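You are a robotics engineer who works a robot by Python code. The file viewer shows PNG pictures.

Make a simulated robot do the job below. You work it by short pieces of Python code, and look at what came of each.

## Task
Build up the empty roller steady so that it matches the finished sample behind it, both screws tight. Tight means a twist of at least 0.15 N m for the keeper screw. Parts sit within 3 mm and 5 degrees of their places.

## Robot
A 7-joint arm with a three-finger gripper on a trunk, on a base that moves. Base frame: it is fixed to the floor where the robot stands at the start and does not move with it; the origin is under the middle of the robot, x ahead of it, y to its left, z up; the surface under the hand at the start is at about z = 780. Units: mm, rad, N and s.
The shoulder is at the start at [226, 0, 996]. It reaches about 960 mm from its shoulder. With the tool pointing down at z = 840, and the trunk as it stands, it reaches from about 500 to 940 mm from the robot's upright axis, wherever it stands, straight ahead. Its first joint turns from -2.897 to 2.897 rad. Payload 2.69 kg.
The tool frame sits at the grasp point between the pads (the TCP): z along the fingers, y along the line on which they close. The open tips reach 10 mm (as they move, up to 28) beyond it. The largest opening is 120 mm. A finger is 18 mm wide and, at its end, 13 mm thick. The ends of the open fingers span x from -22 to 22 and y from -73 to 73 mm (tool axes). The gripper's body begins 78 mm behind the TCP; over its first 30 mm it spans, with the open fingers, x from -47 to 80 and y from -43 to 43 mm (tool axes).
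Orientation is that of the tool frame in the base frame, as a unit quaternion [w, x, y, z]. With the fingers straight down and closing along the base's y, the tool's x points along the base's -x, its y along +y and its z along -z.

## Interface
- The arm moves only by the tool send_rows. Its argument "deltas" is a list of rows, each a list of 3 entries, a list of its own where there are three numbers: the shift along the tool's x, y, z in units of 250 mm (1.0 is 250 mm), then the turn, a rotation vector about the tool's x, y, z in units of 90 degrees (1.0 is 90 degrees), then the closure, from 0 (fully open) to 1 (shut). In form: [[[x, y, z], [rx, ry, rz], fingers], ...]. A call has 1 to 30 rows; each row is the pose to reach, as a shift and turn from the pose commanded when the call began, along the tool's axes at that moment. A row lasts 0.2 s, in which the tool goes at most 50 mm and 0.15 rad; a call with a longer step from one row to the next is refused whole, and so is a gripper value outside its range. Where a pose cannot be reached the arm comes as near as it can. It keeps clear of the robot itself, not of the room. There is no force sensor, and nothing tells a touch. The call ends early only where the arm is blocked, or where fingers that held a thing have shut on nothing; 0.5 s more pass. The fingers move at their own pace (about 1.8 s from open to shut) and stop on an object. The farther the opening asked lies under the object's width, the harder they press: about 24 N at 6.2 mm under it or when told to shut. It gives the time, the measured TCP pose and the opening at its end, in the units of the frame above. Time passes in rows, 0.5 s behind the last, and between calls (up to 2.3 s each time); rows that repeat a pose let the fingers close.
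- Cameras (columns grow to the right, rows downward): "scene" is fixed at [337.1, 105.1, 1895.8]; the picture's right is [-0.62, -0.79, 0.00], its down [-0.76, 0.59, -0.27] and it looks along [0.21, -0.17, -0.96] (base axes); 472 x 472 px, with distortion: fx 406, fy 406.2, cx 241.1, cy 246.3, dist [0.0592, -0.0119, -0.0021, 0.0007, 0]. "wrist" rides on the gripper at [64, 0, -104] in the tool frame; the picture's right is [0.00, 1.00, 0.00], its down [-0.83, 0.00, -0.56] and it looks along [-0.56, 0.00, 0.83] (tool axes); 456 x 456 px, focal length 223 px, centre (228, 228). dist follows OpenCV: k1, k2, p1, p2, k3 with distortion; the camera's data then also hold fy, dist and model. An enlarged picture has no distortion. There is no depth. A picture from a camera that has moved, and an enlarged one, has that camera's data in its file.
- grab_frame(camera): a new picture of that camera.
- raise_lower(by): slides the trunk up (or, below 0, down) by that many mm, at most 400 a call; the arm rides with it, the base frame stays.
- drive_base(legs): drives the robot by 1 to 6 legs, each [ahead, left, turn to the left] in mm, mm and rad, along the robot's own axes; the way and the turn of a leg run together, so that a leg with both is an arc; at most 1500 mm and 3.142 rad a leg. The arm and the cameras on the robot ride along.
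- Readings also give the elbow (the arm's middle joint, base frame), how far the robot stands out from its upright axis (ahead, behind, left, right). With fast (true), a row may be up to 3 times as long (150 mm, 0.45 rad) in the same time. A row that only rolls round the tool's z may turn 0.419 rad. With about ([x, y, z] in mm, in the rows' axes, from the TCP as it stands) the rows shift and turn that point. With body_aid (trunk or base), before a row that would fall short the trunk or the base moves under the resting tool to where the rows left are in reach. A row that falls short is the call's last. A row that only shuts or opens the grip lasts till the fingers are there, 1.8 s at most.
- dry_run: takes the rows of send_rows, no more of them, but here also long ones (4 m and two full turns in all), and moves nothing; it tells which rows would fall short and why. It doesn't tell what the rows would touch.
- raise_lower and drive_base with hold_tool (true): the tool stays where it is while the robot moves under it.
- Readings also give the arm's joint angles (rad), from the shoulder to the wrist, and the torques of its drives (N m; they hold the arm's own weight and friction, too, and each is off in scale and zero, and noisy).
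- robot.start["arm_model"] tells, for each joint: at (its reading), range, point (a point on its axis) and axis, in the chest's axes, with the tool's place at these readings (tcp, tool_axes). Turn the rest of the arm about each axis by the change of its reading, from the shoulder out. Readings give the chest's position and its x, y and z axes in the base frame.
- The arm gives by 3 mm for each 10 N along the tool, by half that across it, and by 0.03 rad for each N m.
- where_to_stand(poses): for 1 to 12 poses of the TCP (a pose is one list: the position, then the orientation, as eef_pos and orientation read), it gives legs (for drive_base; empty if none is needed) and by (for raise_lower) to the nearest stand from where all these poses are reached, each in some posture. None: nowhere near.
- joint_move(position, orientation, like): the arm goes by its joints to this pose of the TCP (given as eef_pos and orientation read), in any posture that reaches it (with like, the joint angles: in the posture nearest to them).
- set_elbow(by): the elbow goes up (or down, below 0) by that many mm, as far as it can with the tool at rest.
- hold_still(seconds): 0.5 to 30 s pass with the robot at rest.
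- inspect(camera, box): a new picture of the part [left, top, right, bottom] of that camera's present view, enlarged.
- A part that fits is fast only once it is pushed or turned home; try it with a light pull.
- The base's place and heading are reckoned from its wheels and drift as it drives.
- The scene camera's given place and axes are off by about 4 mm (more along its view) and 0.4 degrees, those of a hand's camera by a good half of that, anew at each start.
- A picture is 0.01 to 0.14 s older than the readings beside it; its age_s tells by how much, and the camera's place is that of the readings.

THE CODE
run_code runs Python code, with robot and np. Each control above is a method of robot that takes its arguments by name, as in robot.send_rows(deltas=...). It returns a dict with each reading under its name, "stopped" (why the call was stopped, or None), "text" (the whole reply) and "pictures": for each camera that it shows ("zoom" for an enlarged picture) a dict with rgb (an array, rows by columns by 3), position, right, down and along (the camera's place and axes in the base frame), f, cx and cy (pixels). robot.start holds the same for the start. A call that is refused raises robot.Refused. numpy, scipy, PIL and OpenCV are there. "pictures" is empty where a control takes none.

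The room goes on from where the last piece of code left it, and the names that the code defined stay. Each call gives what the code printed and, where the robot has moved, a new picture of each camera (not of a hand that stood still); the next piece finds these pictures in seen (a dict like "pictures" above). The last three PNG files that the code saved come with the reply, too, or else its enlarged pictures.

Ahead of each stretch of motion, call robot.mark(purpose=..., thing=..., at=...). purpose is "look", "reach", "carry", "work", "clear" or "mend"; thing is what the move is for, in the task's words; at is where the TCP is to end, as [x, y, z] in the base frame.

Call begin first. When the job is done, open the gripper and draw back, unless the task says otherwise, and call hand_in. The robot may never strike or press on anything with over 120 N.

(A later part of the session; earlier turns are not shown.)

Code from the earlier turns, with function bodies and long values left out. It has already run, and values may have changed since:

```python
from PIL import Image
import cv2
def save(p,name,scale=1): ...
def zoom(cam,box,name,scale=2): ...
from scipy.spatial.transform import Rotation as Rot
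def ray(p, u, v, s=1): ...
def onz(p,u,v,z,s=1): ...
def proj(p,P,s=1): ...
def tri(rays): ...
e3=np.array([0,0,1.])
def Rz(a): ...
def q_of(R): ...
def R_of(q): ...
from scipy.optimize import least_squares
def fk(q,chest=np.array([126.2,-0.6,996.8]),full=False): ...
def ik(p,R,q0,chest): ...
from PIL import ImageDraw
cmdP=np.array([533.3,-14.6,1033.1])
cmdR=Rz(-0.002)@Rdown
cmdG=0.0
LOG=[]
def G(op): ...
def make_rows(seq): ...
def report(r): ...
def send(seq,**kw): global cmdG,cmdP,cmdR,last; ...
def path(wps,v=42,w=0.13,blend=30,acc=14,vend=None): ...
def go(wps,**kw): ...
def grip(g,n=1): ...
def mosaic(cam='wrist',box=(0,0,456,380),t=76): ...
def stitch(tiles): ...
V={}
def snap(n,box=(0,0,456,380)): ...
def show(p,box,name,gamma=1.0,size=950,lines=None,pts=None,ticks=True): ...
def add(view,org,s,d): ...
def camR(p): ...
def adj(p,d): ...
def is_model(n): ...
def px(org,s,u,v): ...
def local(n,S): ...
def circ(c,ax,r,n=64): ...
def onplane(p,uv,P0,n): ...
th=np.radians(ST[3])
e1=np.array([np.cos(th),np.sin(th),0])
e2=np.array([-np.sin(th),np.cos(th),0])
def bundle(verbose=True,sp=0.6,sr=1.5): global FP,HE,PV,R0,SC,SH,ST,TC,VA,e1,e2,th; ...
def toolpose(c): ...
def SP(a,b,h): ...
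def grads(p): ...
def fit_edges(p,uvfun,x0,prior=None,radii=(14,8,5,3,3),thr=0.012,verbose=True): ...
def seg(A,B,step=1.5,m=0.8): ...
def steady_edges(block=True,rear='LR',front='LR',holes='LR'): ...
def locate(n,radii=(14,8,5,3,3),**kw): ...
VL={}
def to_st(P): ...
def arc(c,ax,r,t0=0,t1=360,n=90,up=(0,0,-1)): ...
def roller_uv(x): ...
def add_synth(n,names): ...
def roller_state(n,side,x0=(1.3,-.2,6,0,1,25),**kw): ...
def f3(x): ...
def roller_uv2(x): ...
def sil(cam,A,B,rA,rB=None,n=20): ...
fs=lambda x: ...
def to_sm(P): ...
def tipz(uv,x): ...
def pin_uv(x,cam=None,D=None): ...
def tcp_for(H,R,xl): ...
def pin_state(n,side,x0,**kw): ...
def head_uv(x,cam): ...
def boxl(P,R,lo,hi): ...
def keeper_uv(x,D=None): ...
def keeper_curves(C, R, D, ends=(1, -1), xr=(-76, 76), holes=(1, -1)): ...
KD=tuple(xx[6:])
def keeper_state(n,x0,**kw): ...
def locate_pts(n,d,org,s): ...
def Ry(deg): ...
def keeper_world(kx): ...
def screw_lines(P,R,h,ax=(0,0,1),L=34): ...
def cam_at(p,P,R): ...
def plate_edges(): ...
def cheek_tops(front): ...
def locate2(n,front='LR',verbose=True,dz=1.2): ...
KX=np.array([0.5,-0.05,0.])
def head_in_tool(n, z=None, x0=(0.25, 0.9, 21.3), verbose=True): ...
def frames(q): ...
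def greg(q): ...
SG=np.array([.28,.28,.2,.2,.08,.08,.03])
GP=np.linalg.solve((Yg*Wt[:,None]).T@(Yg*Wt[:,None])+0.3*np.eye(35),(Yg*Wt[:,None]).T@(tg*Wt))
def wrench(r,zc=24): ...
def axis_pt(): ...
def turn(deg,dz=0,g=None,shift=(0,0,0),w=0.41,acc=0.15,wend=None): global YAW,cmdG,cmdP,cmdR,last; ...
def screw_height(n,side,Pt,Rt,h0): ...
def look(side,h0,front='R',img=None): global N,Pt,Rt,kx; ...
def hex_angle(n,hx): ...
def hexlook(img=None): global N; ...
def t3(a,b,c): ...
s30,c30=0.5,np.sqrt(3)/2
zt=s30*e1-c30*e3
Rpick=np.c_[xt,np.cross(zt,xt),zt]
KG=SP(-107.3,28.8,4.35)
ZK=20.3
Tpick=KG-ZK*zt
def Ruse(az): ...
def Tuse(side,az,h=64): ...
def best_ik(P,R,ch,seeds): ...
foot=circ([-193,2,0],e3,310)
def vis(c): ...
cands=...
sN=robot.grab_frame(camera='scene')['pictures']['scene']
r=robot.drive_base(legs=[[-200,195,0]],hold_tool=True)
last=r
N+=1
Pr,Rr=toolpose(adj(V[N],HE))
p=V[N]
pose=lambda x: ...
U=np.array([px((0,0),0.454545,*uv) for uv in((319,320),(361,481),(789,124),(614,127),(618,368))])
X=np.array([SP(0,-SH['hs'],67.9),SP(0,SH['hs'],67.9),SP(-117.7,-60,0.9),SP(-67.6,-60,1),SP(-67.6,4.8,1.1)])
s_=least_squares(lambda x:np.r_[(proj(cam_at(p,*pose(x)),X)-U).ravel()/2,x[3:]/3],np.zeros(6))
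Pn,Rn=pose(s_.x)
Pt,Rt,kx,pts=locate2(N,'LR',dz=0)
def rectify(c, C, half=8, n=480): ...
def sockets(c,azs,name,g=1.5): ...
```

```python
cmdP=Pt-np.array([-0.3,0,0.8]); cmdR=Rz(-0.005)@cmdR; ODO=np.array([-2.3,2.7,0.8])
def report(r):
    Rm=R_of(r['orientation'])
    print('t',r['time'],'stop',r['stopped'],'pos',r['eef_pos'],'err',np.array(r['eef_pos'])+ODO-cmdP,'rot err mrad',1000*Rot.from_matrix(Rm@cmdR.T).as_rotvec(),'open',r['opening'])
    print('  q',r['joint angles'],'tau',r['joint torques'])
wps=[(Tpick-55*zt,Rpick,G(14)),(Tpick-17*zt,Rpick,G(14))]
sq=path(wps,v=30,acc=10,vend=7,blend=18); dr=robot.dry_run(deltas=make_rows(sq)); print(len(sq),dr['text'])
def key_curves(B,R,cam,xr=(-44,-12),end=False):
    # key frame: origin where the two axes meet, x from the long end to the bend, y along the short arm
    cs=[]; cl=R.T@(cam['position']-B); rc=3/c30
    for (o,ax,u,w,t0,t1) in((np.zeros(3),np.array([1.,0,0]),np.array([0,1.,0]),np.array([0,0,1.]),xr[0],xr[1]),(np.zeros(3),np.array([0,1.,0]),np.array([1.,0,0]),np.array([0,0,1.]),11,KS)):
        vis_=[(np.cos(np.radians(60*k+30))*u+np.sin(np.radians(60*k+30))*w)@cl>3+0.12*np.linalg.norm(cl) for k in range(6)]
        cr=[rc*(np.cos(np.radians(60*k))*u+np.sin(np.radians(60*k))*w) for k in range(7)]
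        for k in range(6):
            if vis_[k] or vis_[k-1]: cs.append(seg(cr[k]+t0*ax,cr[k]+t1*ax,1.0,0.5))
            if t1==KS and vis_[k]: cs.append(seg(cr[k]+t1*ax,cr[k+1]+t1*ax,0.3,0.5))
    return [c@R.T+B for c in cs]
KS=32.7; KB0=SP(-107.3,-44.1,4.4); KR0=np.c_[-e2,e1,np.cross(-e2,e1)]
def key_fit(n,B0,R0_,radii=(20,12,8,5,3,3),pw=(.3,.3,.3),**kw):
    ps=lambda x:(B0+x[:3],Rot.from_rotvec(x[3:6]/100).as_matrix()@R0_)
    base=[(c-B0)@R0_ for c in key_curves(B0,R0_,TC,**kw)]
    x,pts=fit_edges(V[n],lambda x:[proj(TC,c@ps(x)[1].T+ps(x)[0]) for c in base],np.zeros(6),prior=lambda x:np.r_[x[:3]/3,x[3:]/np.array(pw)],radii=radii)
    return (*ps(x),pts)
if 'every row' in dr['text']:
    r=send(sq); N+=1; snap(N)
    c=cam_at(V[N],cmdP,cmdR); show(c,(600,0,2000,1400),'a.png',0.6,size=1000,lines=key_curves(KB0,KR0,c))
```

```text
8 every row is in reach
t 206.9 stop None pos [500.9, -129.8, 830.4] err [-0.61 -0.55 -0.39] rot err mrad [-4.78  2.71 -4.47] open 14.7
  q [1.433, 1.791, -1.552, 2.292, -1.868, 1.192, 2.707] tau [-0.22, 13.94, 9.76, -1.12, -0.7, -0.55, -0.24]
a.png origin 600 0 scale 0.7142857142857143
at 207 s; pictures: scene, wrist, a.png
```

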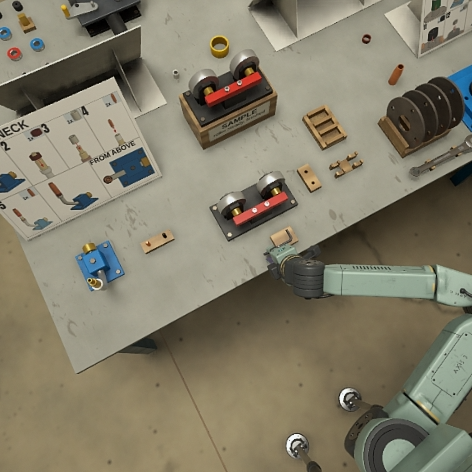

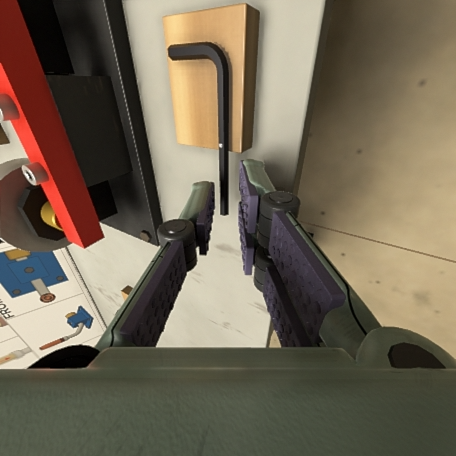

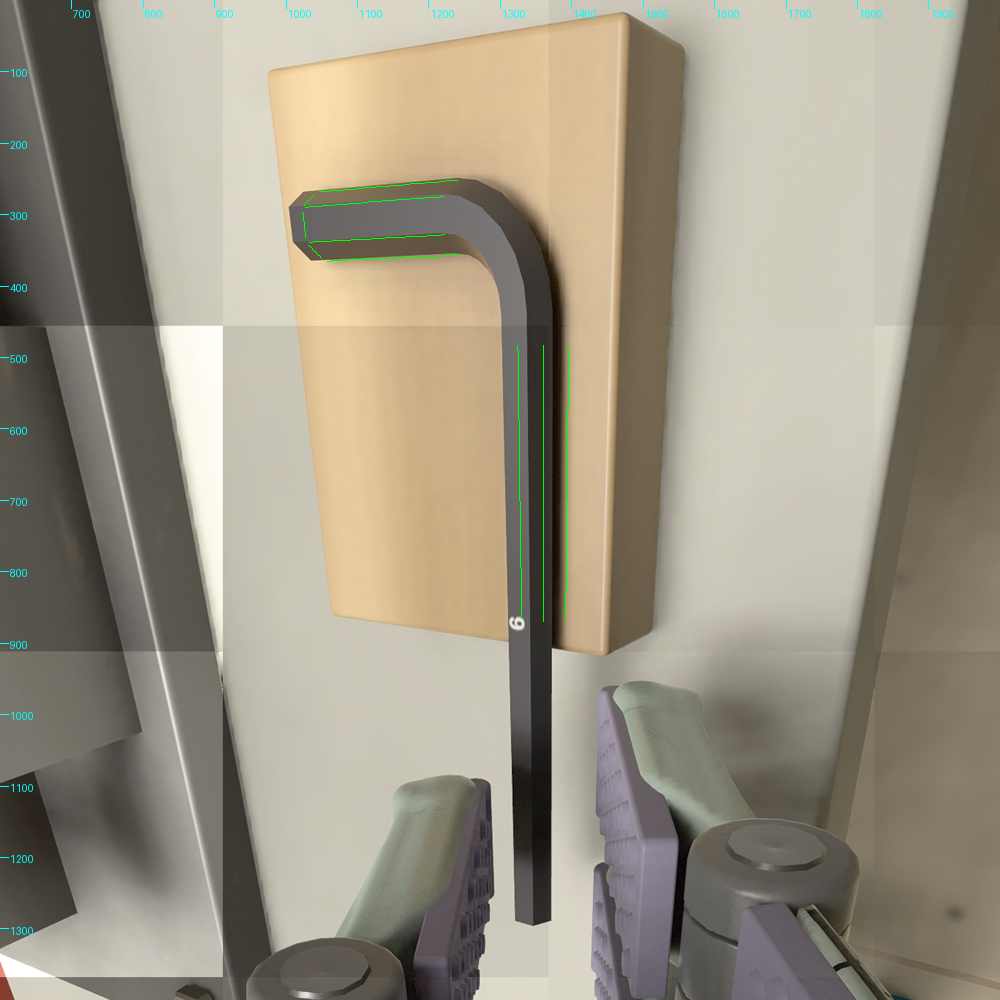

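```python
p=V[N]; pose=lambda x:(p['cmdP']+x[:3],Rot.from_rotvec(x[3:6]/1000).as_matrix()@p['cmdR'])
U=np.array([px((600,0),1000/1400,*uv) for uv in((608,656),(331,616),(627,11),(267,70),(533,926),(515,921),(289,208),(293,242))])
X=np.array([SP(-117.66,4.8,.72),SP(-67.63,4.8,1.19),SP(-117.7,-60,.75),SP(-67.6,-60,1.2),SP(-109.05,47.8,7.2),SP(-105.55,47.7,7.3),SP(-74.7,-45.83,7.66),SP(-74.6,-42.39,7.67)])
s_=least_squares(lambda x:np.r_[(proj(cam_at(p,*pose(x)),X)-U).ravel()/1.5,x[3:]/4],np.zeros(6)); print(s_.x,np.abs(s_.fun).max())
Pt,Rt=pose(s_.x); kg=Rt.T@(KG-Pt); print('grip point in tool',kg)
B,RK,pts=key_fit(N,Rt.T@(KB0-Pt),Rt.T@KR0,radii=(6,4,3,3),xr=(-90,-12)); print(B,B+RK@[-72.9,0,0])
d=cmdR@(kg-np.array([-0.3,-0.15,ZK]))
if np.abs(s_.fun).max()<4 and 14<np.linalg.norm(d)<21:
    dl=cmdR@np.r_[(kg-np.array([-0.3,-0.15,ZK]))[:2],0]
    r=go([(cmdP+dl+5*zt,cmdR,cmdG),(cmdP+d,cmdR,cmdG)],v=6,acc=5,vend=3,blend=2); print(wrench(r))
    N+=1; snap(N); B,RK,pts=key_fit(N,B-cmdR.T@d,RK,xr=(-90,-12)); print(B,B+RK@[-72.9,0,0])
    show(V[N],(700,0,1900,1500),'a.png',0.6,size=900,pts=pts)
```

```text
[-2.17  0.73 -0.25 -3.61 -6.05 -3.62] 1.7957712196149866
grip point in tool [ 0.2  -1.83 38.23]
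edges 351 found 351 inliers 350 rms 0.3 x [ 0.06  0.   -0.25  0.53  0.05  0.07] sd [0.03 0.02 0.33 0.31 0.18 0.03]
[73.16 -1.99 38.23] [ 0.26 -1.9  37.97]
t 208.0 stop None pos [511.9, -131.6, 816.3] err [ 0.2 -0.1  0.2] rot err mrad [-4.55  5.43 -4.53] open 14.7
  q [1.407, 1.768, -1.592, 2.26, -1.906, 1.18, 2.705] tau [-0.47, 14.28, 9.9, -0.87, -0.69, -0.58, -0.21]
[ 0.32 -0.06 -0.13 -0.02]
edges 351 found 349 inliers 348 rms 0.36 x [ 0.    0.64 -0.51  0.02  0.02 -0.02] sd [0.03 0.01 0.2  0.2  0.16 0.03]
[72.66  0.33 19.79] [-0.23  0.43 19.54]
a.png origin 700 0 scale 0.6
at 208 s; pictures: scene, wrist, a.png
```

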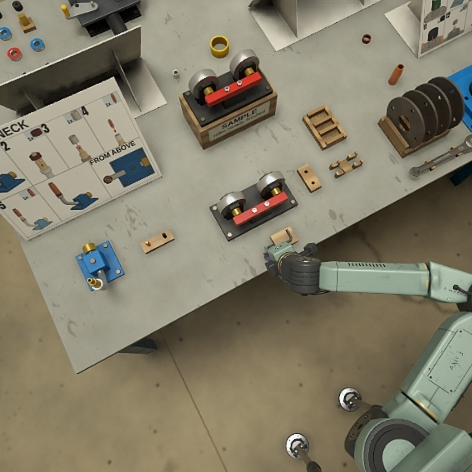

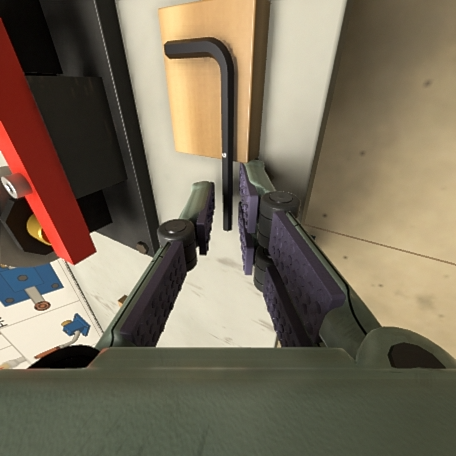

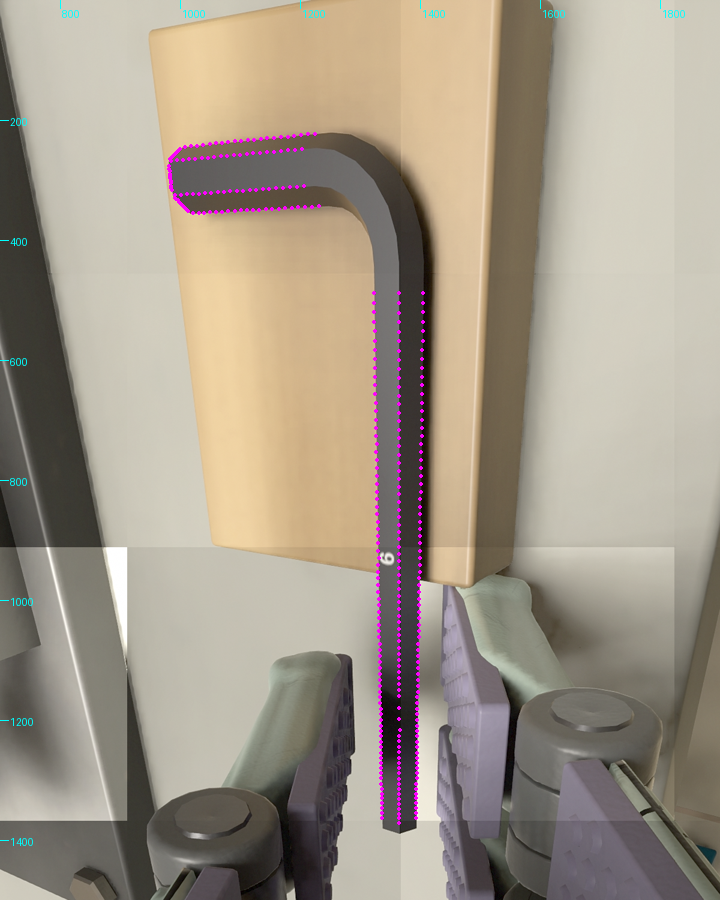

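```python
r=grip(1.0); print(wrench(r)); PICK=(cmdP.copy(),cmdR.copy())
N+=1; snap(N,(76,0,304,304)); B,RK,pts=key_fit(N,B,RK,xr=(-48,-12)); KT=B+RK@[0,KS,0]; print(B,KT,RK.round(3))
def Rmid(s,az):
    tilt=np.radians(30+30*s); z=np.sin(tilt)*e1-np.cos(tilt)*e3; R=np.c_[-e2,np.cross(z,-e2),z]
    return Rz(s*(np.radians(az+90)-th))@R@Rz(-np.pi*s)
def clearance(P,R):
    pts=np.r_[seg(B,KT,4,0),seg(B,B-[92,0,0],8,0),[[x,y,z] for x in(-9,9) for y,z in((-16,27),(-20,0),(-30,-25),(-43,-80))],[[x,y,z] for x in(-24,24) for y,z in((3,27),(16,27),(30,-25),(43,-80))],[[80,y,-78] for y in(-15,15)],[[-47,y,-78] for y in(-30,30)]]
    Q=(pts@R.T+P-ST[:3])@Rz(th); bx=lambda lo,hi:np.linalg.norm(np.maximum(0,np.maximum(np.array(lo)-Q,Q-np.array(hi))),axis=1).min()
    return dict(keeper=bx((-11,-80,0),(30,80,68)),cheek=bx((30,-86,0),(75,86,72)),roller=min(bx((40,22,0),(65,102,92)),bx((40,-102,0),(65,-22,92))),block=bx((-118,-60,-14),(-67,5,1)),table=Q[:,2].min()+14.3)
AZ=-85.; Tp=Tuse(1,AZ,68+5)
wps=[(cmdP+2*e2+22*e3,cmdR,1.),(SP(-95,15,85),Rmid(0.3,AZ),1.),(SP(-60,-18,125),Rmid(0.62,AZ),1.),(Tp+17*e3-10*e1,Rmid(0.96,AZ),1.),(Tp,Ruse(AZ),1.)]
sq=path(wps,v=30,w=0.143,acc=9,vend=6,blend=[10,50,50,10]); print(len(sq))
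for s in sq: print(to_st(s[0]).round(),{k:round(float(v)) for k,v in clearance(s[0],s[1]).items()})
def make_rows(seq):
    rows=[]; prev=np.zeros(3)
    for P,R,g in seq:
        d=cmdR.T@(np.array(P)-cmdP)/250; w=Rot.from_matrix(cmdR.T@R).as_rotvec(); n=np.linalg.norm(w)
        if n>1e-6:
            w2=w*(1-2*np.pi/n)
            if np.linalg.norm(w2-prev)<np.linalg.norm(w-prev): w=w2
        prev=w; rows.append([[float(x) for x in d],[float(x) for x in w/(np.pi/2)],float(g)])
    return rows
print(robot.dry_run(deltas=make_rows(sq[:30]))['text'])
```

```text
t 208.8 stop None pos [512.0, -131.6, 816.2] err [ 0.3 -0.1  0.1] rot err mrad [-4.55  5.43 -4.53] open 5.8
  q [1.407, 1.768, -1.592, 2.26, -1.908, 1.18, 2.705] tau [-0.46, 14.52, 9.96, -0.86, -0.66, -0.56, -0.21]
[ 0.01 -0.13  0.23 -0.02]
edges 225 found 225 inliers 224 rms 0.23 x [ 0.05 -0.4  -0.53 -0.46 -0.09  0.08] sd [0.03 0.02 0.28 0.29 0.18 0.07]
[72.71 -0.07 19.25] [ 72.63 -28.29  35.76] [[ 1.   -0.    0.  ]
 [-0.   -0.86 -0.51]
 [ 0.    0.51 -0.86]]
28
[-116.   29.   31.] {'keeper': 62, 'cheek': 103, 'roller': 113, 'block': 0, 'table': 14}
[-115.   30.   44.] {'keeper': 60, 'cheek': 101, 'roller': 111, 'block': 12, 'table': 27}
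[-113.   28.   50.] {'keeper': 50, 'cheek': 91, 'roller': 101, 'block': 19, 'table': 31}
[-110.   26.   56.] {'keeper': 40, 'cheek': 81, 'roller': 91, 'block': 27, 'table': 35}
[-107.   24.   61.] {'keeper': 30, 'cheek': 71, 'roller': 81, 'block': 35, 'table': 39}
[-104.   22.   67.] {'keeper': 22, 'cheek': 62, 'roller': 72, 'block': 41, 'table': 44}
[-101.   20.   72.] {'keeper': 21, 'cheek': 56, 'roller': 65, 'block': 41, 'table': 49}
[-98.  18.  78.] {'keeper': 27, 'cheek': 53, 'roller': 60, 'block': 42, 'table': 54}
[-95.  15.  84.] {'keeper': 35, 'cheek': 53, 'roller': 58, 'block': 45, 'table': 59}
[-91.  11.  89.] {'keeper': 43, 'cheek': 55, 'roller': 55, 'block': 49, 'table': 64}
[-87.   7.  94.] {'keeper': 46, 'cheek': 59, 'roller': 53, 'block': 54, 'table': 70}
[-82.   3.  99.] {'keeper': 45, 'cheek': 63, 'roller': 54, 'block': 60, 'table': 75}
[-78.  -1. 105.] {'keeper': 45, 'cheek': 67, 'roller': 57, 'block': 66, 'table': 82}
[-73.  -5. 110.] {'keeper': 47, 'cheek': 71, 'roller': 60, 'block': 73, 'table': 88}
[-69. -10. 115.] {'keeper': 49, 'cheek': 74, 'roller': 63, 'block': 78, 'table': 94}
[-64. -14. 120.] {'keeper': 47, 'cheek': 74, 'roller': 66, 'block': 84, 'table': 99}
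[-59. -18. 123.] {'keeper': 43, 'cheek': 74, 'roller': 67, 'block': 90, 'table': 104}
[-53. -23. 126.] {'keeper': 40, 'cheek': 72, 'roller': 66, 'block': 96, 'table': 108}
[-47. -28. 127.] {'keeper': 37, 'cheek': 65, 'roller': 63, 'block': 100, 'table': 111}
[-40. -32. 128.] {'keeper': 35, 'cheek': 59, 'roller': 60, 'block': 103, 'table': 112}
[-34. -37. 129.] {'keeper': 33, 'cheek': 55, 'roller': 52, 'block': 107, 'table': 112}
[-27. -41. 130.] {'keeper': 32, 'cheek': 50, 'roller': 46, 'block': 111, 'table': 113}
[-21. -46. 131.] {'keeper': 32, 'cheek': 47, 'roller': 42, 'block': 116, 'table': 115}
[-15. -51. 131.] {'keeper': 34, 'cheek': 43, 'roller': 36, 'block': 118, 'table': 116}
[ -9. -54. 132.] {'keeper': 31, 'cheek': 40, 'roller': 33, 'block': 117, 'table': 114}
[ -4. -55. 126.] {'keeper': 21, 'cheek': 32, 'roller': 26, 'block': 109, 'table': 103}
[ -0. -55. 119.] {'keeper': 10, 'cheek': 23, 'roller': 19, 'block': 102, 'table': 92}
[  2. -55. 115.] {'keeper': 5, 'cheek': 19, 'roller': 15, 'block': 99, 'table': 87}
every row is in reach
at 209 s; pictures: scene, wrist, 1847_zoom.png, 1848_zoom.png, 1849_zoom.png
```

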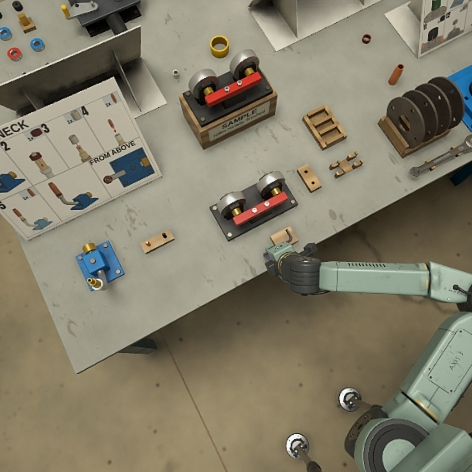

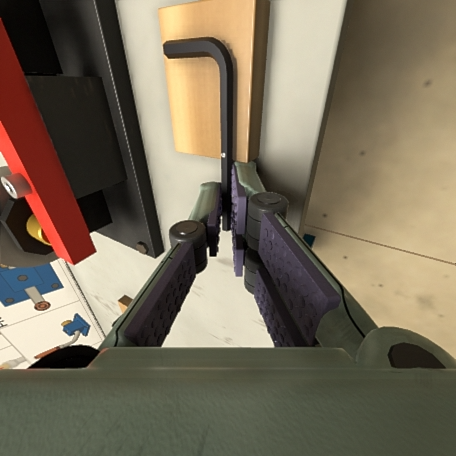

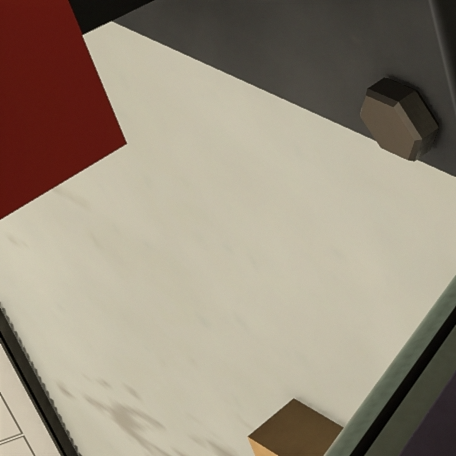

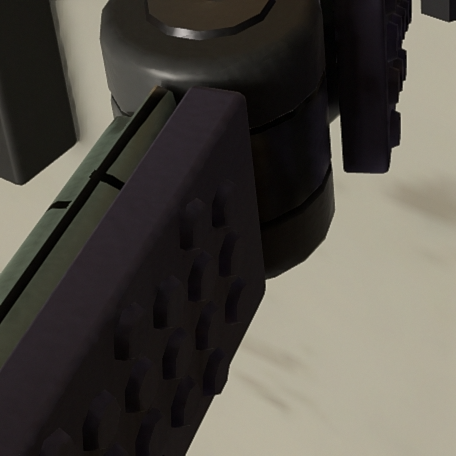

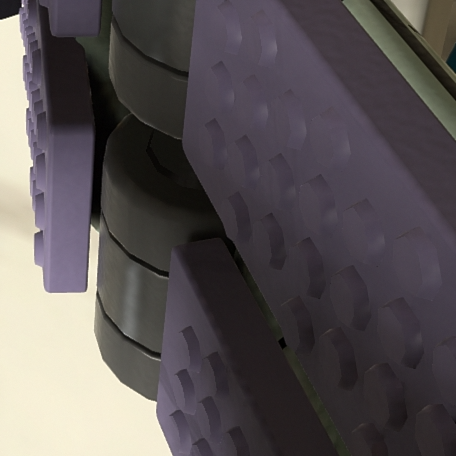

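```python
Tp=Tuse(1,AZ,68+6)
robot.mark(purpose='carry',thing='hex key',at=(Tuse(1,AZ,64)-ODO).tolist())
wps[-1]=(Tp,Ruse(AZ),1.)
r=send(path(wps,v=30,w=0.143,acc=9,vend=6,blend=[10,50,50,10])); print(wrench(r))
N+=1; snap(N); B,RK,pts=key_fit(N,B,RK,xr=(-48,-12)); KT=B+RK@[0,KS,0]; print(B,KT)
c=cam_at(V[N],cmdP,cmdR); show(c,(400,0,1900,1500),'a.png',0.6,size=1000,pts=pts,lines=cheek_tops('LR')+keeper_curves(*keeper_world(KX),KD))
zz=zoom('scene',[215,165,295,245],'b.png',1.8)
```

```text
t 215.0 stop None pos [613.0, -233.4, 910.6] err [-0.62  0.38  0.08] rot err mrad [-0.36  0.11 -7.38] open 5.8
  q [1.578, 1.869, -1.674, 2.019, -2.054, 0.422, -0.742] tau [-0.8, 16.1, 11.07, -2.08, -0.32, -1.32, -0.21]
[ 2.19 -0.17 -0.11 -0.06]
edges 225 found 224 inliers 223 rms 0.32 x [-0.02  0.11 -0.01 -0.12  0.15  0.14] sd [0.03 0.02 0.25 0.25 0.22 0.08]
[72.7   0.04 19.24] [ 72.68 -28.17  35.78]
a.png origin 400 0 scale 0.6666666666666666
at 215 s; pictures: scene, wrist, a.png, b.png
```

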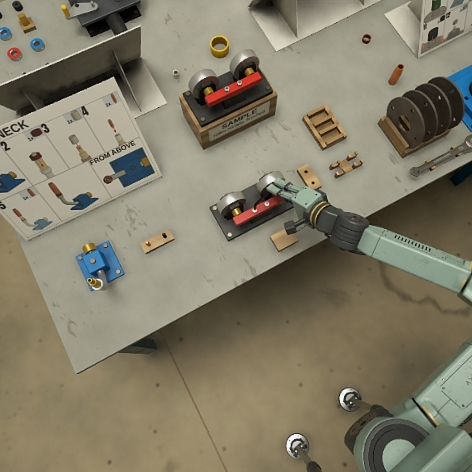

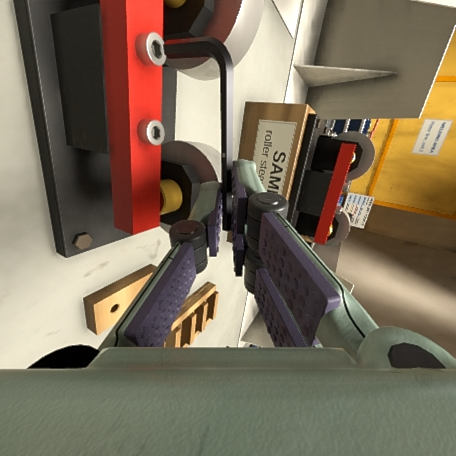

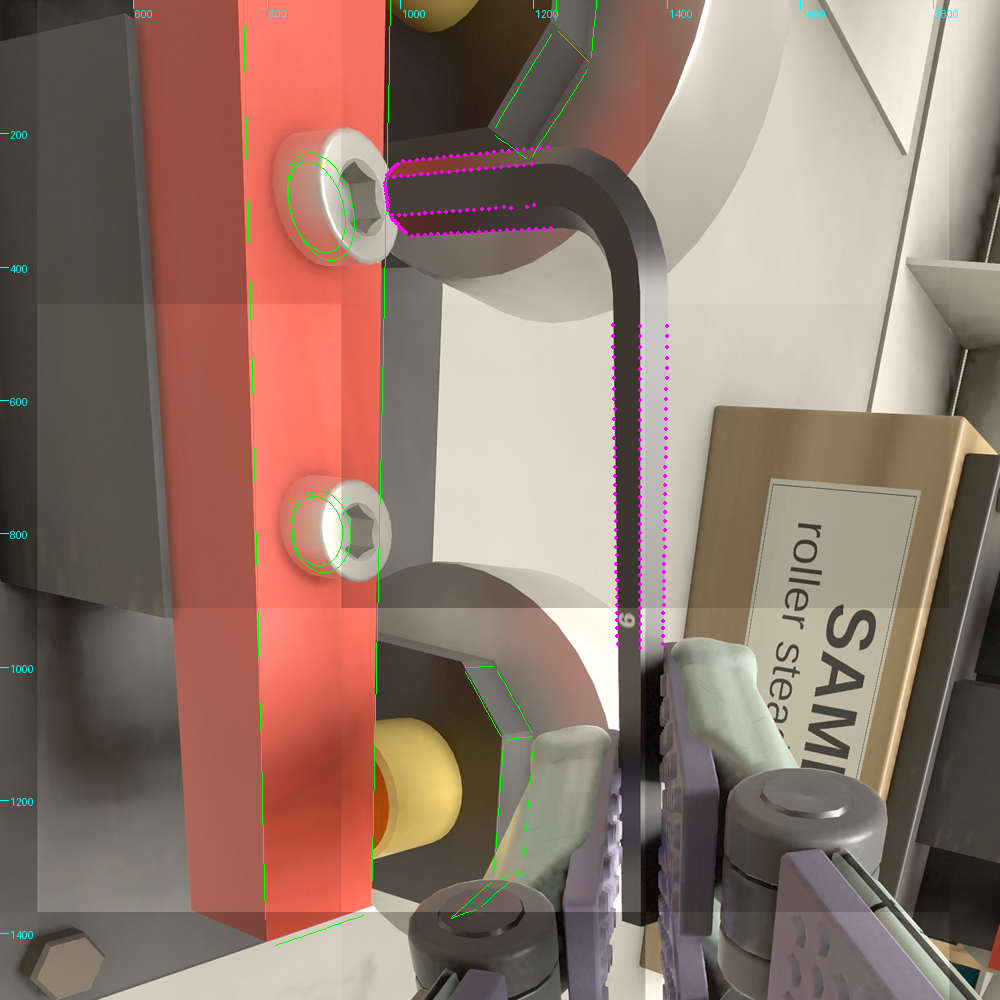

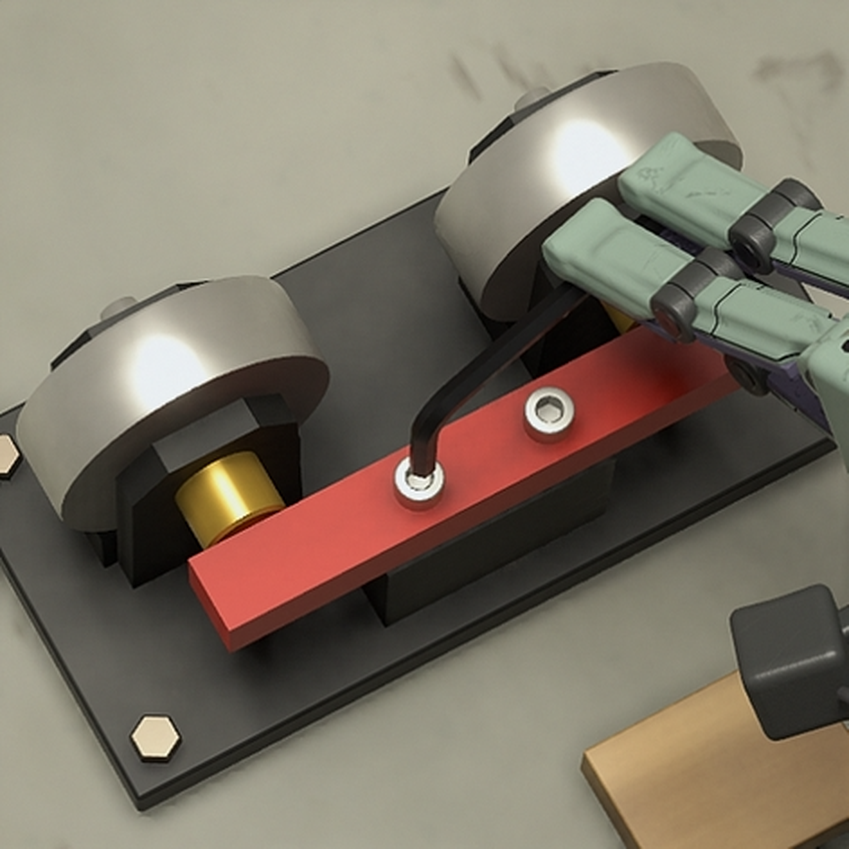

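```python
FREE=[4.2,6.6,8.5,18.6,22.4,29.8,33.2,34.3,41.4,44.4,48.1,49.1,55.4,63.0,64.0,70.7,74.6,75.4,79.4,80.4,126.4,127.3,133.1,199.0,206.9,208.0,208.8,215.0]
def refit():
    global GP
    free=[l for l in LOG if l['r']['time'] in FREE]
    Yg=np.concatenate([greg(l['r']['joint angles']) for l in free]); tg=np.concatenate([l['r']['joint torques'] for l in free]); Wt=np.tile(1/SG,len(free))
    GP=np.linalg.solve((Yg*Wt[:,None]).T@(Yg*Wt[:,None])+0.3*np.eye(35),(Yg*Wt[:,None]).T@(tg*Wt)); print(len(free),(Yg@GP-tg).reshape(-1,7).std(0),(Yg@GP-tg)[-7:])
refit()
def locate3(n,side):
    p=V[n]; C,R=keeper_world(KX); l,w=KD[:2]
    E=cheek_tops('LR')+keeper_curves(C,R,KD,holes=())+[seg([-76,-w,18],[76,-w,18],2)@R.T+C]+[seg([s*l,-w,0],[s*l,-w,18],1)@R.T+C for s in(1,-1)]
    tocam=cam_at(p,p['cmdP'],p['cmdR'])['position']-SP(0,0,68)
    E+=[circ(SP(0,-side*SH['hs'],67.9),e3,3.72,40),arc(SP(0,side*SH['hs'],67.9),e3,3.72,-80,80,n=24,up=tocam)]
    pose=lambda x:(p['cmdP']+x[:3],Rot.from_rotvec(x[3:6]/1000).as_matrix()@p['cmdR']); sp=np.cumsum([len(e) for e in E])[:-1]; A=np.concatenate(E)
    uv=lambda x:np.split(proj(cam_at(p,*pose(x)),A),sp)
    x,pts=fit_edges(p,lambda x:uv(np.r_[x,0,0,0]),np.zeros(3),radii=(18,12,8),verbose=False)
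    x,pts=fit_edges(p,uv,np.r_[x,0,0,0],prior=lambda x:x/np.r_[3,3,3,4,4,4],radii=(7,5,3,3))
    P,R=pose(x); VL[n]=cam_at(p,P,R); return P,R,pts
def key_state(side,img=True):
    global N,B,RK,KT,Pt,Rt,zz
    N+=1; snap(N,(0,0,304,304)); Pt,Rt,p1=locate3(N,side)
    B,RK,pts=key_fit(N,BK0,RK0,radii=(12,8,5,3,3),xr=(-48,-12)); KT=B+RK@[0,KS,0]; V[N].pop('_g',None); VL[N].pop('_g',None)
    tip=to_st(Pt+Rt@KT)-[0,side*SH['hs'],67.9]; ax=Rz(th).T@Rt@RK[:,1]; u=-Rt@RK[:,0]
    print('key tip in tool',KT,'| tip from socket',tip,'lean',ax[:2]*100,'az',round(np.degrees(np.arctan2(u[1],u[0])),2))
    if img:
        uv=proj(VL[N],SP(0,side*SH['hs'],68))[0]; show(VL[N],(uv[0]-170,uv[1]-150,uv[0]+230,uv[1]+150),'a.png',0.6,size=800,pts=np.r_[p1,pts])
    return tip
BK0,RK0=B.copy(),RK.copy()
tip=key_state(1)
def scene_check(side):
    z=robot.inspect(camera='scene',box=[215,165,293,243])['pictures']['zoom']; c=adj(z,SC)
    E=[circ(SP(0,s*SH['hs'],67.5),e3,6.4,40) for s in(1,-1)]+keeper_curves(*keeper_world(KX),KD,holes=())
    x,_=fit_edges(z,lambda x:[proj(c,e)+x for e in E],[0,0],radii=(4,3,2,2),verbose=False); c['cx']+=x[0]; c['cy']+=x[1]
    uv=proj(c,SP(0,side*SH['hs'],78))[0]; show(c,(uv[0]-35,uv[1]-35,uv[0]+35,uv[1]+35),'b.png',0.6,size=700,lines=E[:2]+key_curves(Pt+Rt@B,Rt@RK,c,xr=(-40,-12)))
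    K=key_curves(Pt+Rt@B,Rt@RK,c,xr=(-44,-12)); return c,z
c,z=scene_check(1)
```

```text
28 [0.26 0.28 0.12 0.18 0.05 0.07 0.03] [ 0.43 -0.35  0.08  0.23 -0.    0.01  0.02]
edges 557 found 350 inliers 338 rms 0.49 x [-0.85 -0.48  1.04 -1.52 -0.19 -8.05] sd [0.05 0.06 0.04 0.63 0.72 0.55]
edges 225 found 221 inliers 220 rms 0.3 x [-0.01  0.   -0.06 -0.07  0.07 -0.  ] sd [0.03 0.02 0.23 0.23 0.19 0.07]
key tip in tool [ 72.68 -28.15  35.74] | tip from socket [-0.11 -0.61  7.16] lean [0.78 0.01] az -85.59
a.png origin 773 145 scale 2.0
b.png origin 204 228 scale 10.0
at 215 s; pictures: a.png, b.png
```

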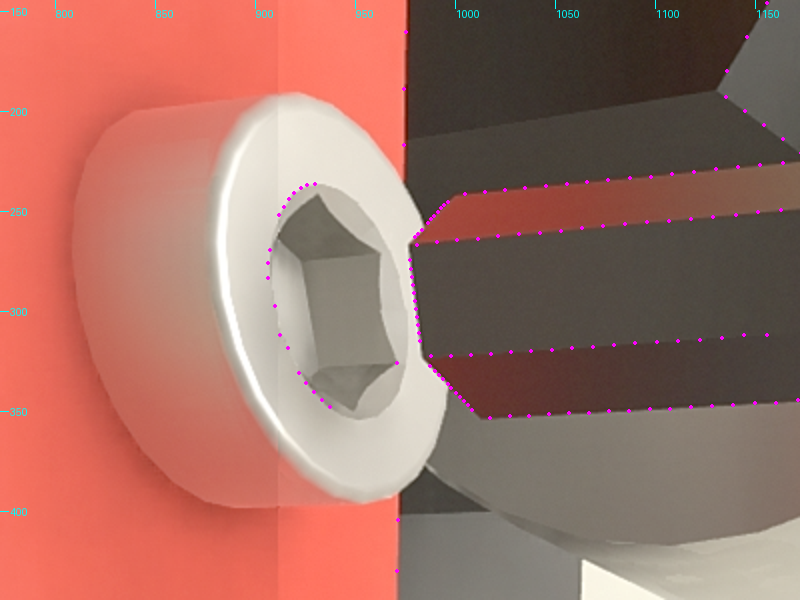

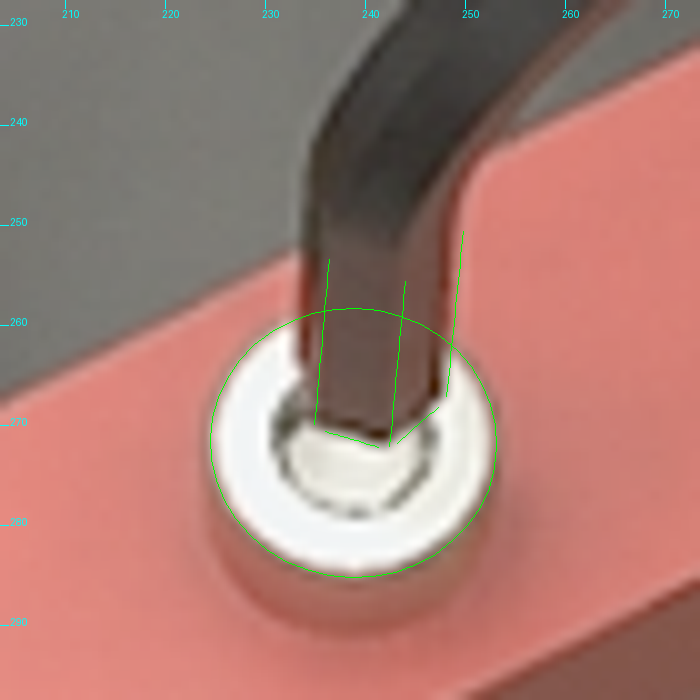

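```python
BIAS=np.array([0.15,0,-0.05])
def wrench2(r,Pw):
    """force (a,b,up) at the point Pw and clockwise twist about its upright"""
    q=r['joint angles']; dt=np.array(r['joint torques'])-greg(q)@GP; F,tcp=frames(q); pc=tcp+(Pw-cmdP)/1000
    J=np.array([np.r_[np.cross(a,pc-pt),a] for pt,a,_,_ in F])/SG[:,None]
    Pm=np.diag(1/np.array([20,20,20,.06,.06,2.])**2); Cv=np.linalg.inv(J.T@J+Pm); w=Cv@J.T@(dt/SG)
    print('  force',Rz(th).T@w[:3],'twist',round(-w[5],3),'+-',round(np.sqrt(Cv[5,5]),3),'dtau',dt); return np.r_[Rz(th).T@w[:3],-w[5]]
def SK(side): return SP(0,side*SH['hs'],66)
t=tip+BIAS; d=-t[0]*e1-t[1]*e2-(t[2]-1.0)*e3
P=cmdP.copy(); r=send([(P+d+2*e3,cmdR,1.),(P+d,cmdR,1.)]); wrench2(r,SK(1))
tip=key_state(1); c,z=scene_check(1)
```

```text
t 215.9 stop None pos [613.1, -233.7, 904.0] err [-0.58 -0.52 -0.4 ] rot err mrad [-0.36  0.11 -7.38] open 5.8
  q [1.576, 1.848, -1.677, 2.023, -2.082, 0.429, -0.735] tau [-0.77, 15.69, 11.09, -1.78, -0.29, -1.36, -0.22]
  force [ 1.12  0.35 -0.58] twist -0.097 +- 0.098 dtau [-0.4  -0.1  -0.11 -0.15  0.04 -0.06 -0.03]
edges 557 found 325 inliers 314 rms 0.54 x [-1.4  -0.65  0.52 -1.83 -0.9  -7.85] sd [0.05 0.06 0.04 0.66 0.81 0.59]
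edges 225 found 225 inliers 225 rms 0.31 x [ 0.01 -0.01  0.01 -0.05 -0.05 -0.03] sd [0.03 0.02 0.23 0.22 0.19 0.07]
key tip in tool [ 72.67 -28.17  35.8 ] | tip from socket [-0.59 -0.26  0.46] lean [ 0.86 -0.1 ] az -85.63
a.png origin 838 148 scale 2.0
b.png origin 204 228 scale 10.0
at 216 s; pictures: scene, wrist, a.png, b.png
```

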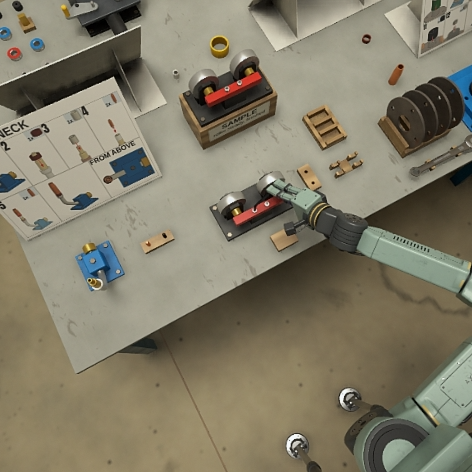

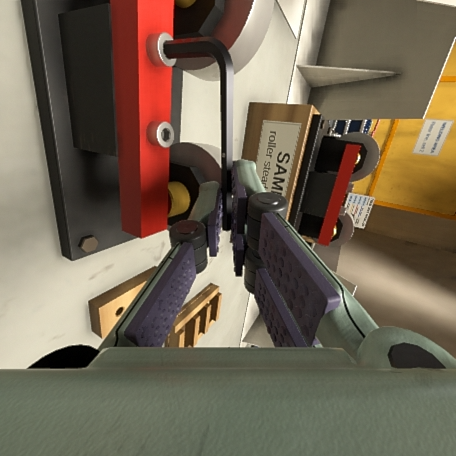

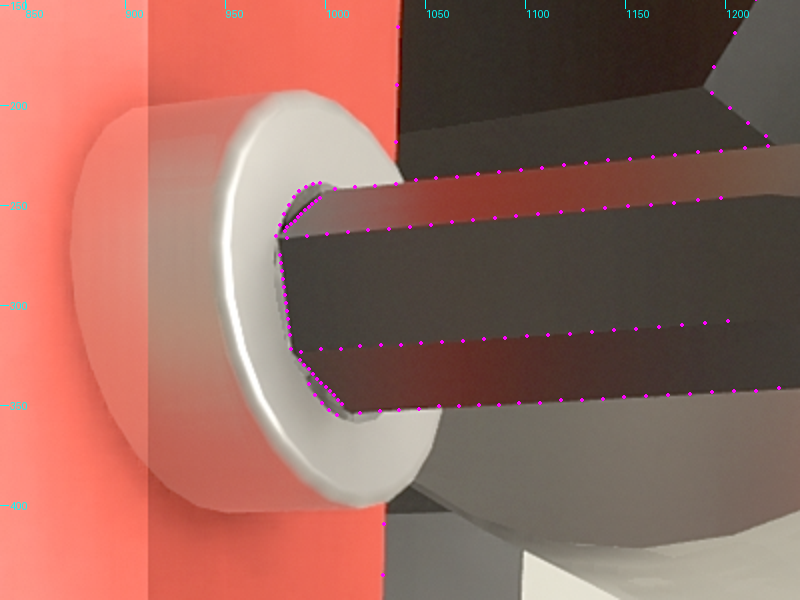

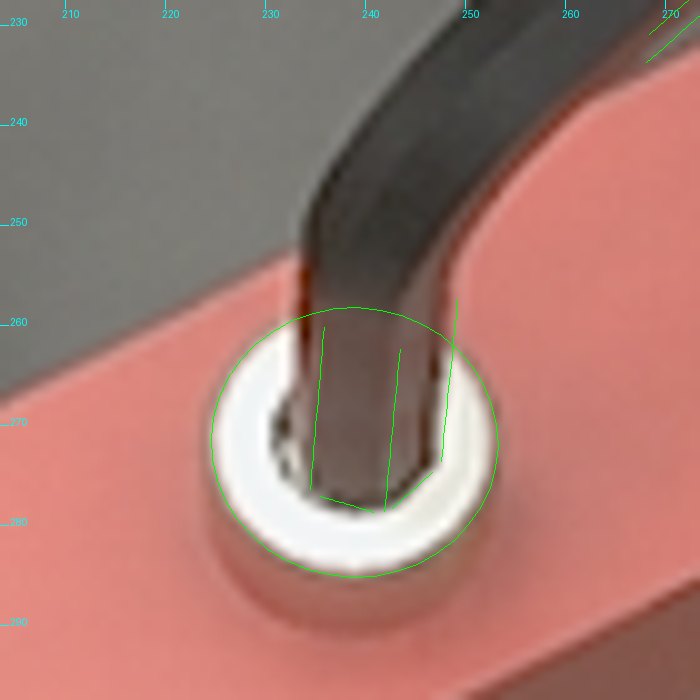

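```python
FREE.append(215.9); refit()
robot.mark(purpose='work',thing='keeper screw',at=(cmdP-4*e3-ODO).tolist())
P=cmdP+0.65*e1+0.3*e2; r=send([(P,cmdR,1.),(P-0.7*e3,cmdR,1.),(P-2.0*e3,cmdR,1.)]); w_=wrench2(r,SK(1))
tip=key_state(1)
```

```text
29 [0.26 0.28 0.12 0.18 0.05 0.07 0.03] [ 0.38  0.07  0.11  0.14 -0.02  0.04  0.03]
t 216.5 stop None pos [613.4, -235.1, 904.6] err [-0.97 -2.11  2.2 ] rot err mrad [ 0.92 -1.06 -6.7 ] open 5.8
  q [1.574, 1.847, -1.679, 2.019, -2.08, 0.428, -0.737] tau [-0.67, 15.33, 10.12, -1.44, -0.4, -1.14, -0.21]
  force [ 1.47  0.78 -2.28] twist 0.061 +- 0.098 dtau [-0.28 -0.47 -1.09  0.19 -0.09  0.18 -0.02]
edges 557 found 328 inliers 307 rms 0.53 x [-0.89 -1.69  1.96 -0.64 -1.48 -7.67] sd [0.05 0.05 0.04 0.67 0.78 0.56]
edges 225 found 224 inliers 218 rms 0.32 x [-0.   -0.   -0.03 -0.07  0.07 -0.02] sd [0.03 0.02 0.23 0.23 0.19 0.07]
key tip in tool [ 72.68 -28.16  35.77] | tip from socket [ 0.71 -0.84  0.03] lean [0.89 0.1 ] az -85.56
a.png origin 831 132 scale 2.0
at 217 s; pictures: scene, wrist, a.png
```

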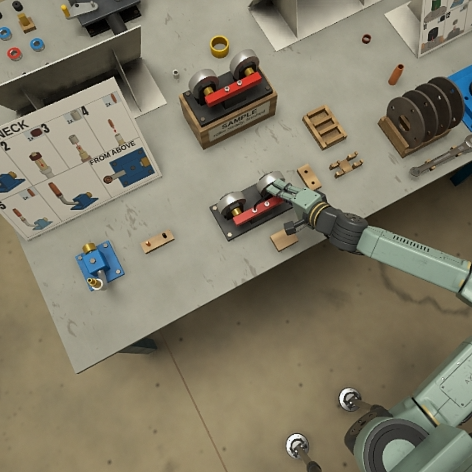

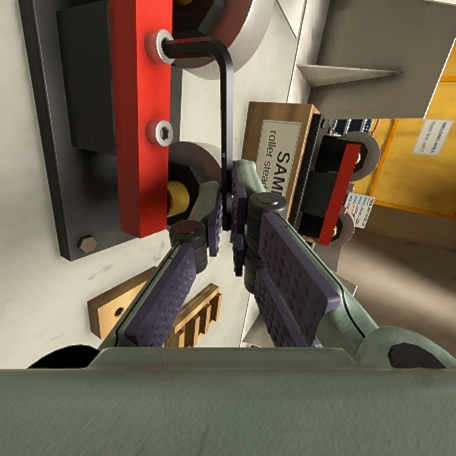

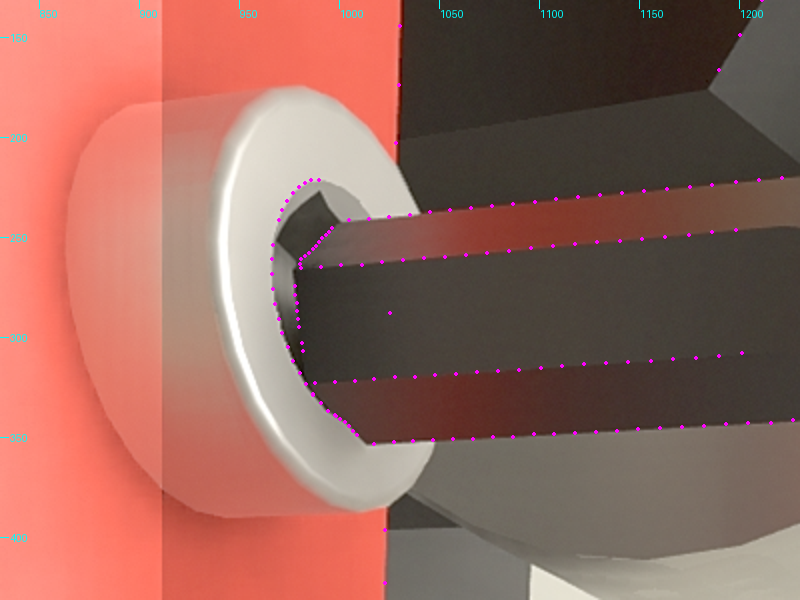

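```python
P=cmdP.copy(); d=-0.85*e1+0.95*e2
r=send([(P+d*0.5,cmdR,1.),(P+d,cmdR,1.)]); w_=wrench2(r,SK(1))
tip=key_state(1)
```

```text
t 217.4 stop None pos [612.1, -232.5, 903.5] err [-1.59 -0.58  1.1 ] rot err mrad [-3.35  3.84 -2.53] open 6.4
  q [1.571, 1.854, -1.684, 2.019, -2.073, 0.426, -0.745] tau [-0.15, 15.38, 11.2, -0.91, -0.34, -1.23, -0.17]
  force [-1.81  0.2   0.2 ] twist 0.149 +- 0.097 dtau [ 0.24 -0.42  0.03  0.77 -0.03  0.09  0.02]
edges 557 found 237 inliers 216 rms 0.49 x [ 0.69 -0.33 -0.15  1.84  5.02  4.14] sd [0.05 0.08 0.06 0.9  0.85 0.84]
edges 225 found 223 inliers 209 rms 0.42 x [-0.02  0.17 -0.55 -4.42  0.83  0.14] sd [0.04 0.03 0.33 0.37 0.26 0.08]
key tip in tool [ 72.83 -27.24  36.46] | tip from socket [ 1.    2.16 -1.52] lean [4.27 1.88] az -84.55
a.png origin 855 174 scale 2.0
at 217 s; pictures: scene, wrist, a.png
```

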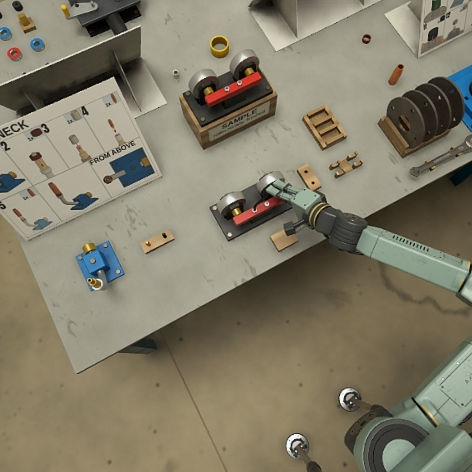

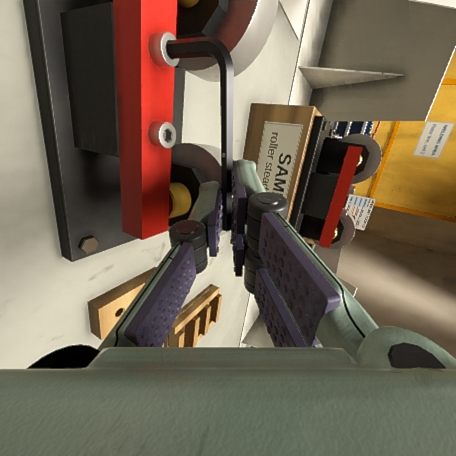

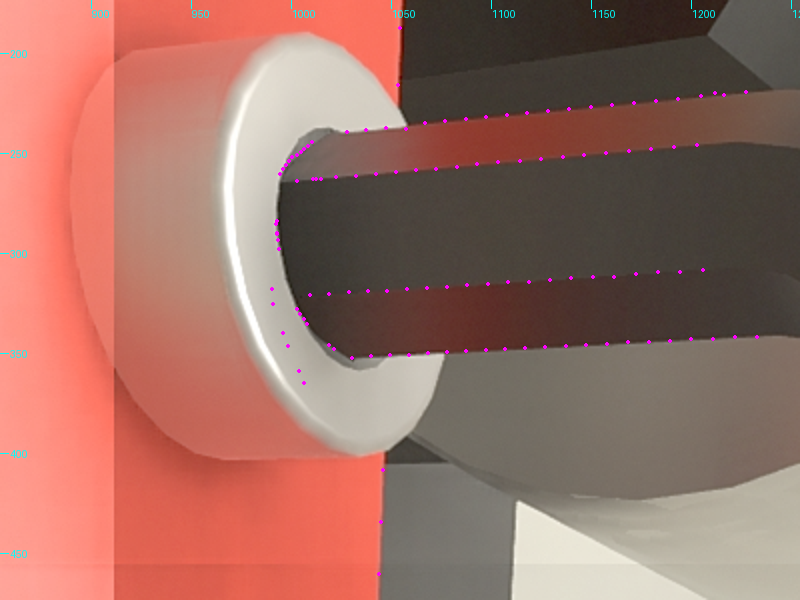

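```python
X3=np.array([-1.0,-0.8,1.0,-1.5,-0.8,-7.8])
def locate3(n,side):
    p=V[n]; C,R=keeper_world(KX); l,w=KD[:2]
    E=cheek_tops('LR')+keeper_curves(C,R,KD,holes=())+[seg([-76,-w,18],[76,-w,18],2)@R.T+C]+[seg([s*l,-w,0],[s*l,-w,18],1)@R.T+C for s in(1,-1)]
    tocam=cam_at(p,p['cmdP'],p['cmdR'])['position']-SP(0,0,68)
    E+=[circ(SP(0,-side*SH['hs'],67.9),e3,3.72,40),arc(SP(0,side*SH['hs'],67.9),e3,3.72,-80,80,n=24,up=tocam)]
    pose=lambda x:(p['cmdP']+x[:3],Rot.from_rotvec(x[3:6]/1000).as_matrix()@p['cmdR']); sp=np.cumsum([len(e) for e in E])[:-1]; A=np.concatenate(E)
    uv=lambda x:np.split(proj(cam_at(p,*pose(x)),A),sp); best=None
    for db in(0,-1.2,1.2):
        x,pts=fit_edges(p,lambda x:uv(np.r_[x,X3[3:]]),X3[:3]+db*e2,radii=(14,10,7),verbose=False)
        x,pts=fit_edges(p,uv,np.r_[x,X3[3:]],prior=lambda x:(x-X3)/np.r_[3,3,3,4,4,4],radii=(7,5,3,3),verbose=False)
        if best is None or len(pts)>len(best[1]): best=(x,pts)
    x,pts=best; print('pose vs cmd',x,'inliers',len(pts))
    P,R=pose(x); VL[n]=cam_at(p,P,R); return P,R,pts
def key_fit_in(n):
    # key in the socket: its end is hidden
    base=[(c-BK0)@RK0 for c in key_curves(BK0,RK0,TC,xr=(-48,-12))]; base=[c[c[:,1]<25] for c in base]; base=[c for c in base if len(c)>3]
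    ps=lambda x:(BK0+x[:3],Rot.from_rotvec(x[3:6]/100).as_matrix()@RK0)
    x,pts=fit_edges(V[n],lambda x:[proj(TC,c@ps(x)[1].T+ps(x)[0]) for c in base],np.zeros(6),prior=lambda x:np.r_[x[:3]/3,x[3:]/2,(x[2]+0.727*x[4])/0.1],radii=(16,10,6,3,3))
    return (*ps(x),pts)
def key_state(side,img=True,inside=False,new=True):
    global N,B,RK,KT,Pt,Rt
    if new: N+=1; snap(N,(0,0,304,304))
    Pt,Rt,p1=locate3(N,side)
    B,RK,pts=key_fit_in(N) if inside else key_fit(N,BK0,RK0,radii=(12,8,5,3,3),xr=(-48,-12))
    KT=B+RK@[0,KS,0]; V[N].pop('_g',None); VL[N].pop('_g',None)
    tip=to_st(Pt+Rt@KT)-[0,side*SH['hs'],67.9]; ax=Rz(th).T@Rt@RK[:,1]; u=-Rt@RK[:,0]
    print('key tip in tool',KT,'| tip from socket',tip,'lean',ax[:2]*100,'az',round(np.degrees(np.arctan2(u[1],u[0])),2))
    if img:
        uv=proj(VL[N],SP(0,side*SH['hs'],68))[0]; show(VL[N],(uv[0]-170,uv[1]-150,uv[0]+430,uv[1]+200),'a.png',0.6,size=800,pts=np.r_[p1,pts])
    return tip
tip=key_state(1,inside=True,new=False)
```

```text
pose vs cmd [-0.39 -1.68  0.63 -7.19  2.83 -2.42] inliers 316
edges 164 found 164 inliers 164 rms 0.24 x [-0.02  0.11 -0.39 -2.87  0.56  0.09] sd [0.04 0.03 0.23 0.88 0.32 0.08]
key tip in tool [ 72.78 -27.57  36.19] | tip from socket [ 0.44  0.15 -1.54] lean [3.2  0.42] az -85.05
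a.png origin 857 147 scale 1.3333333333333333
at 217 s; pictures: a.png
```

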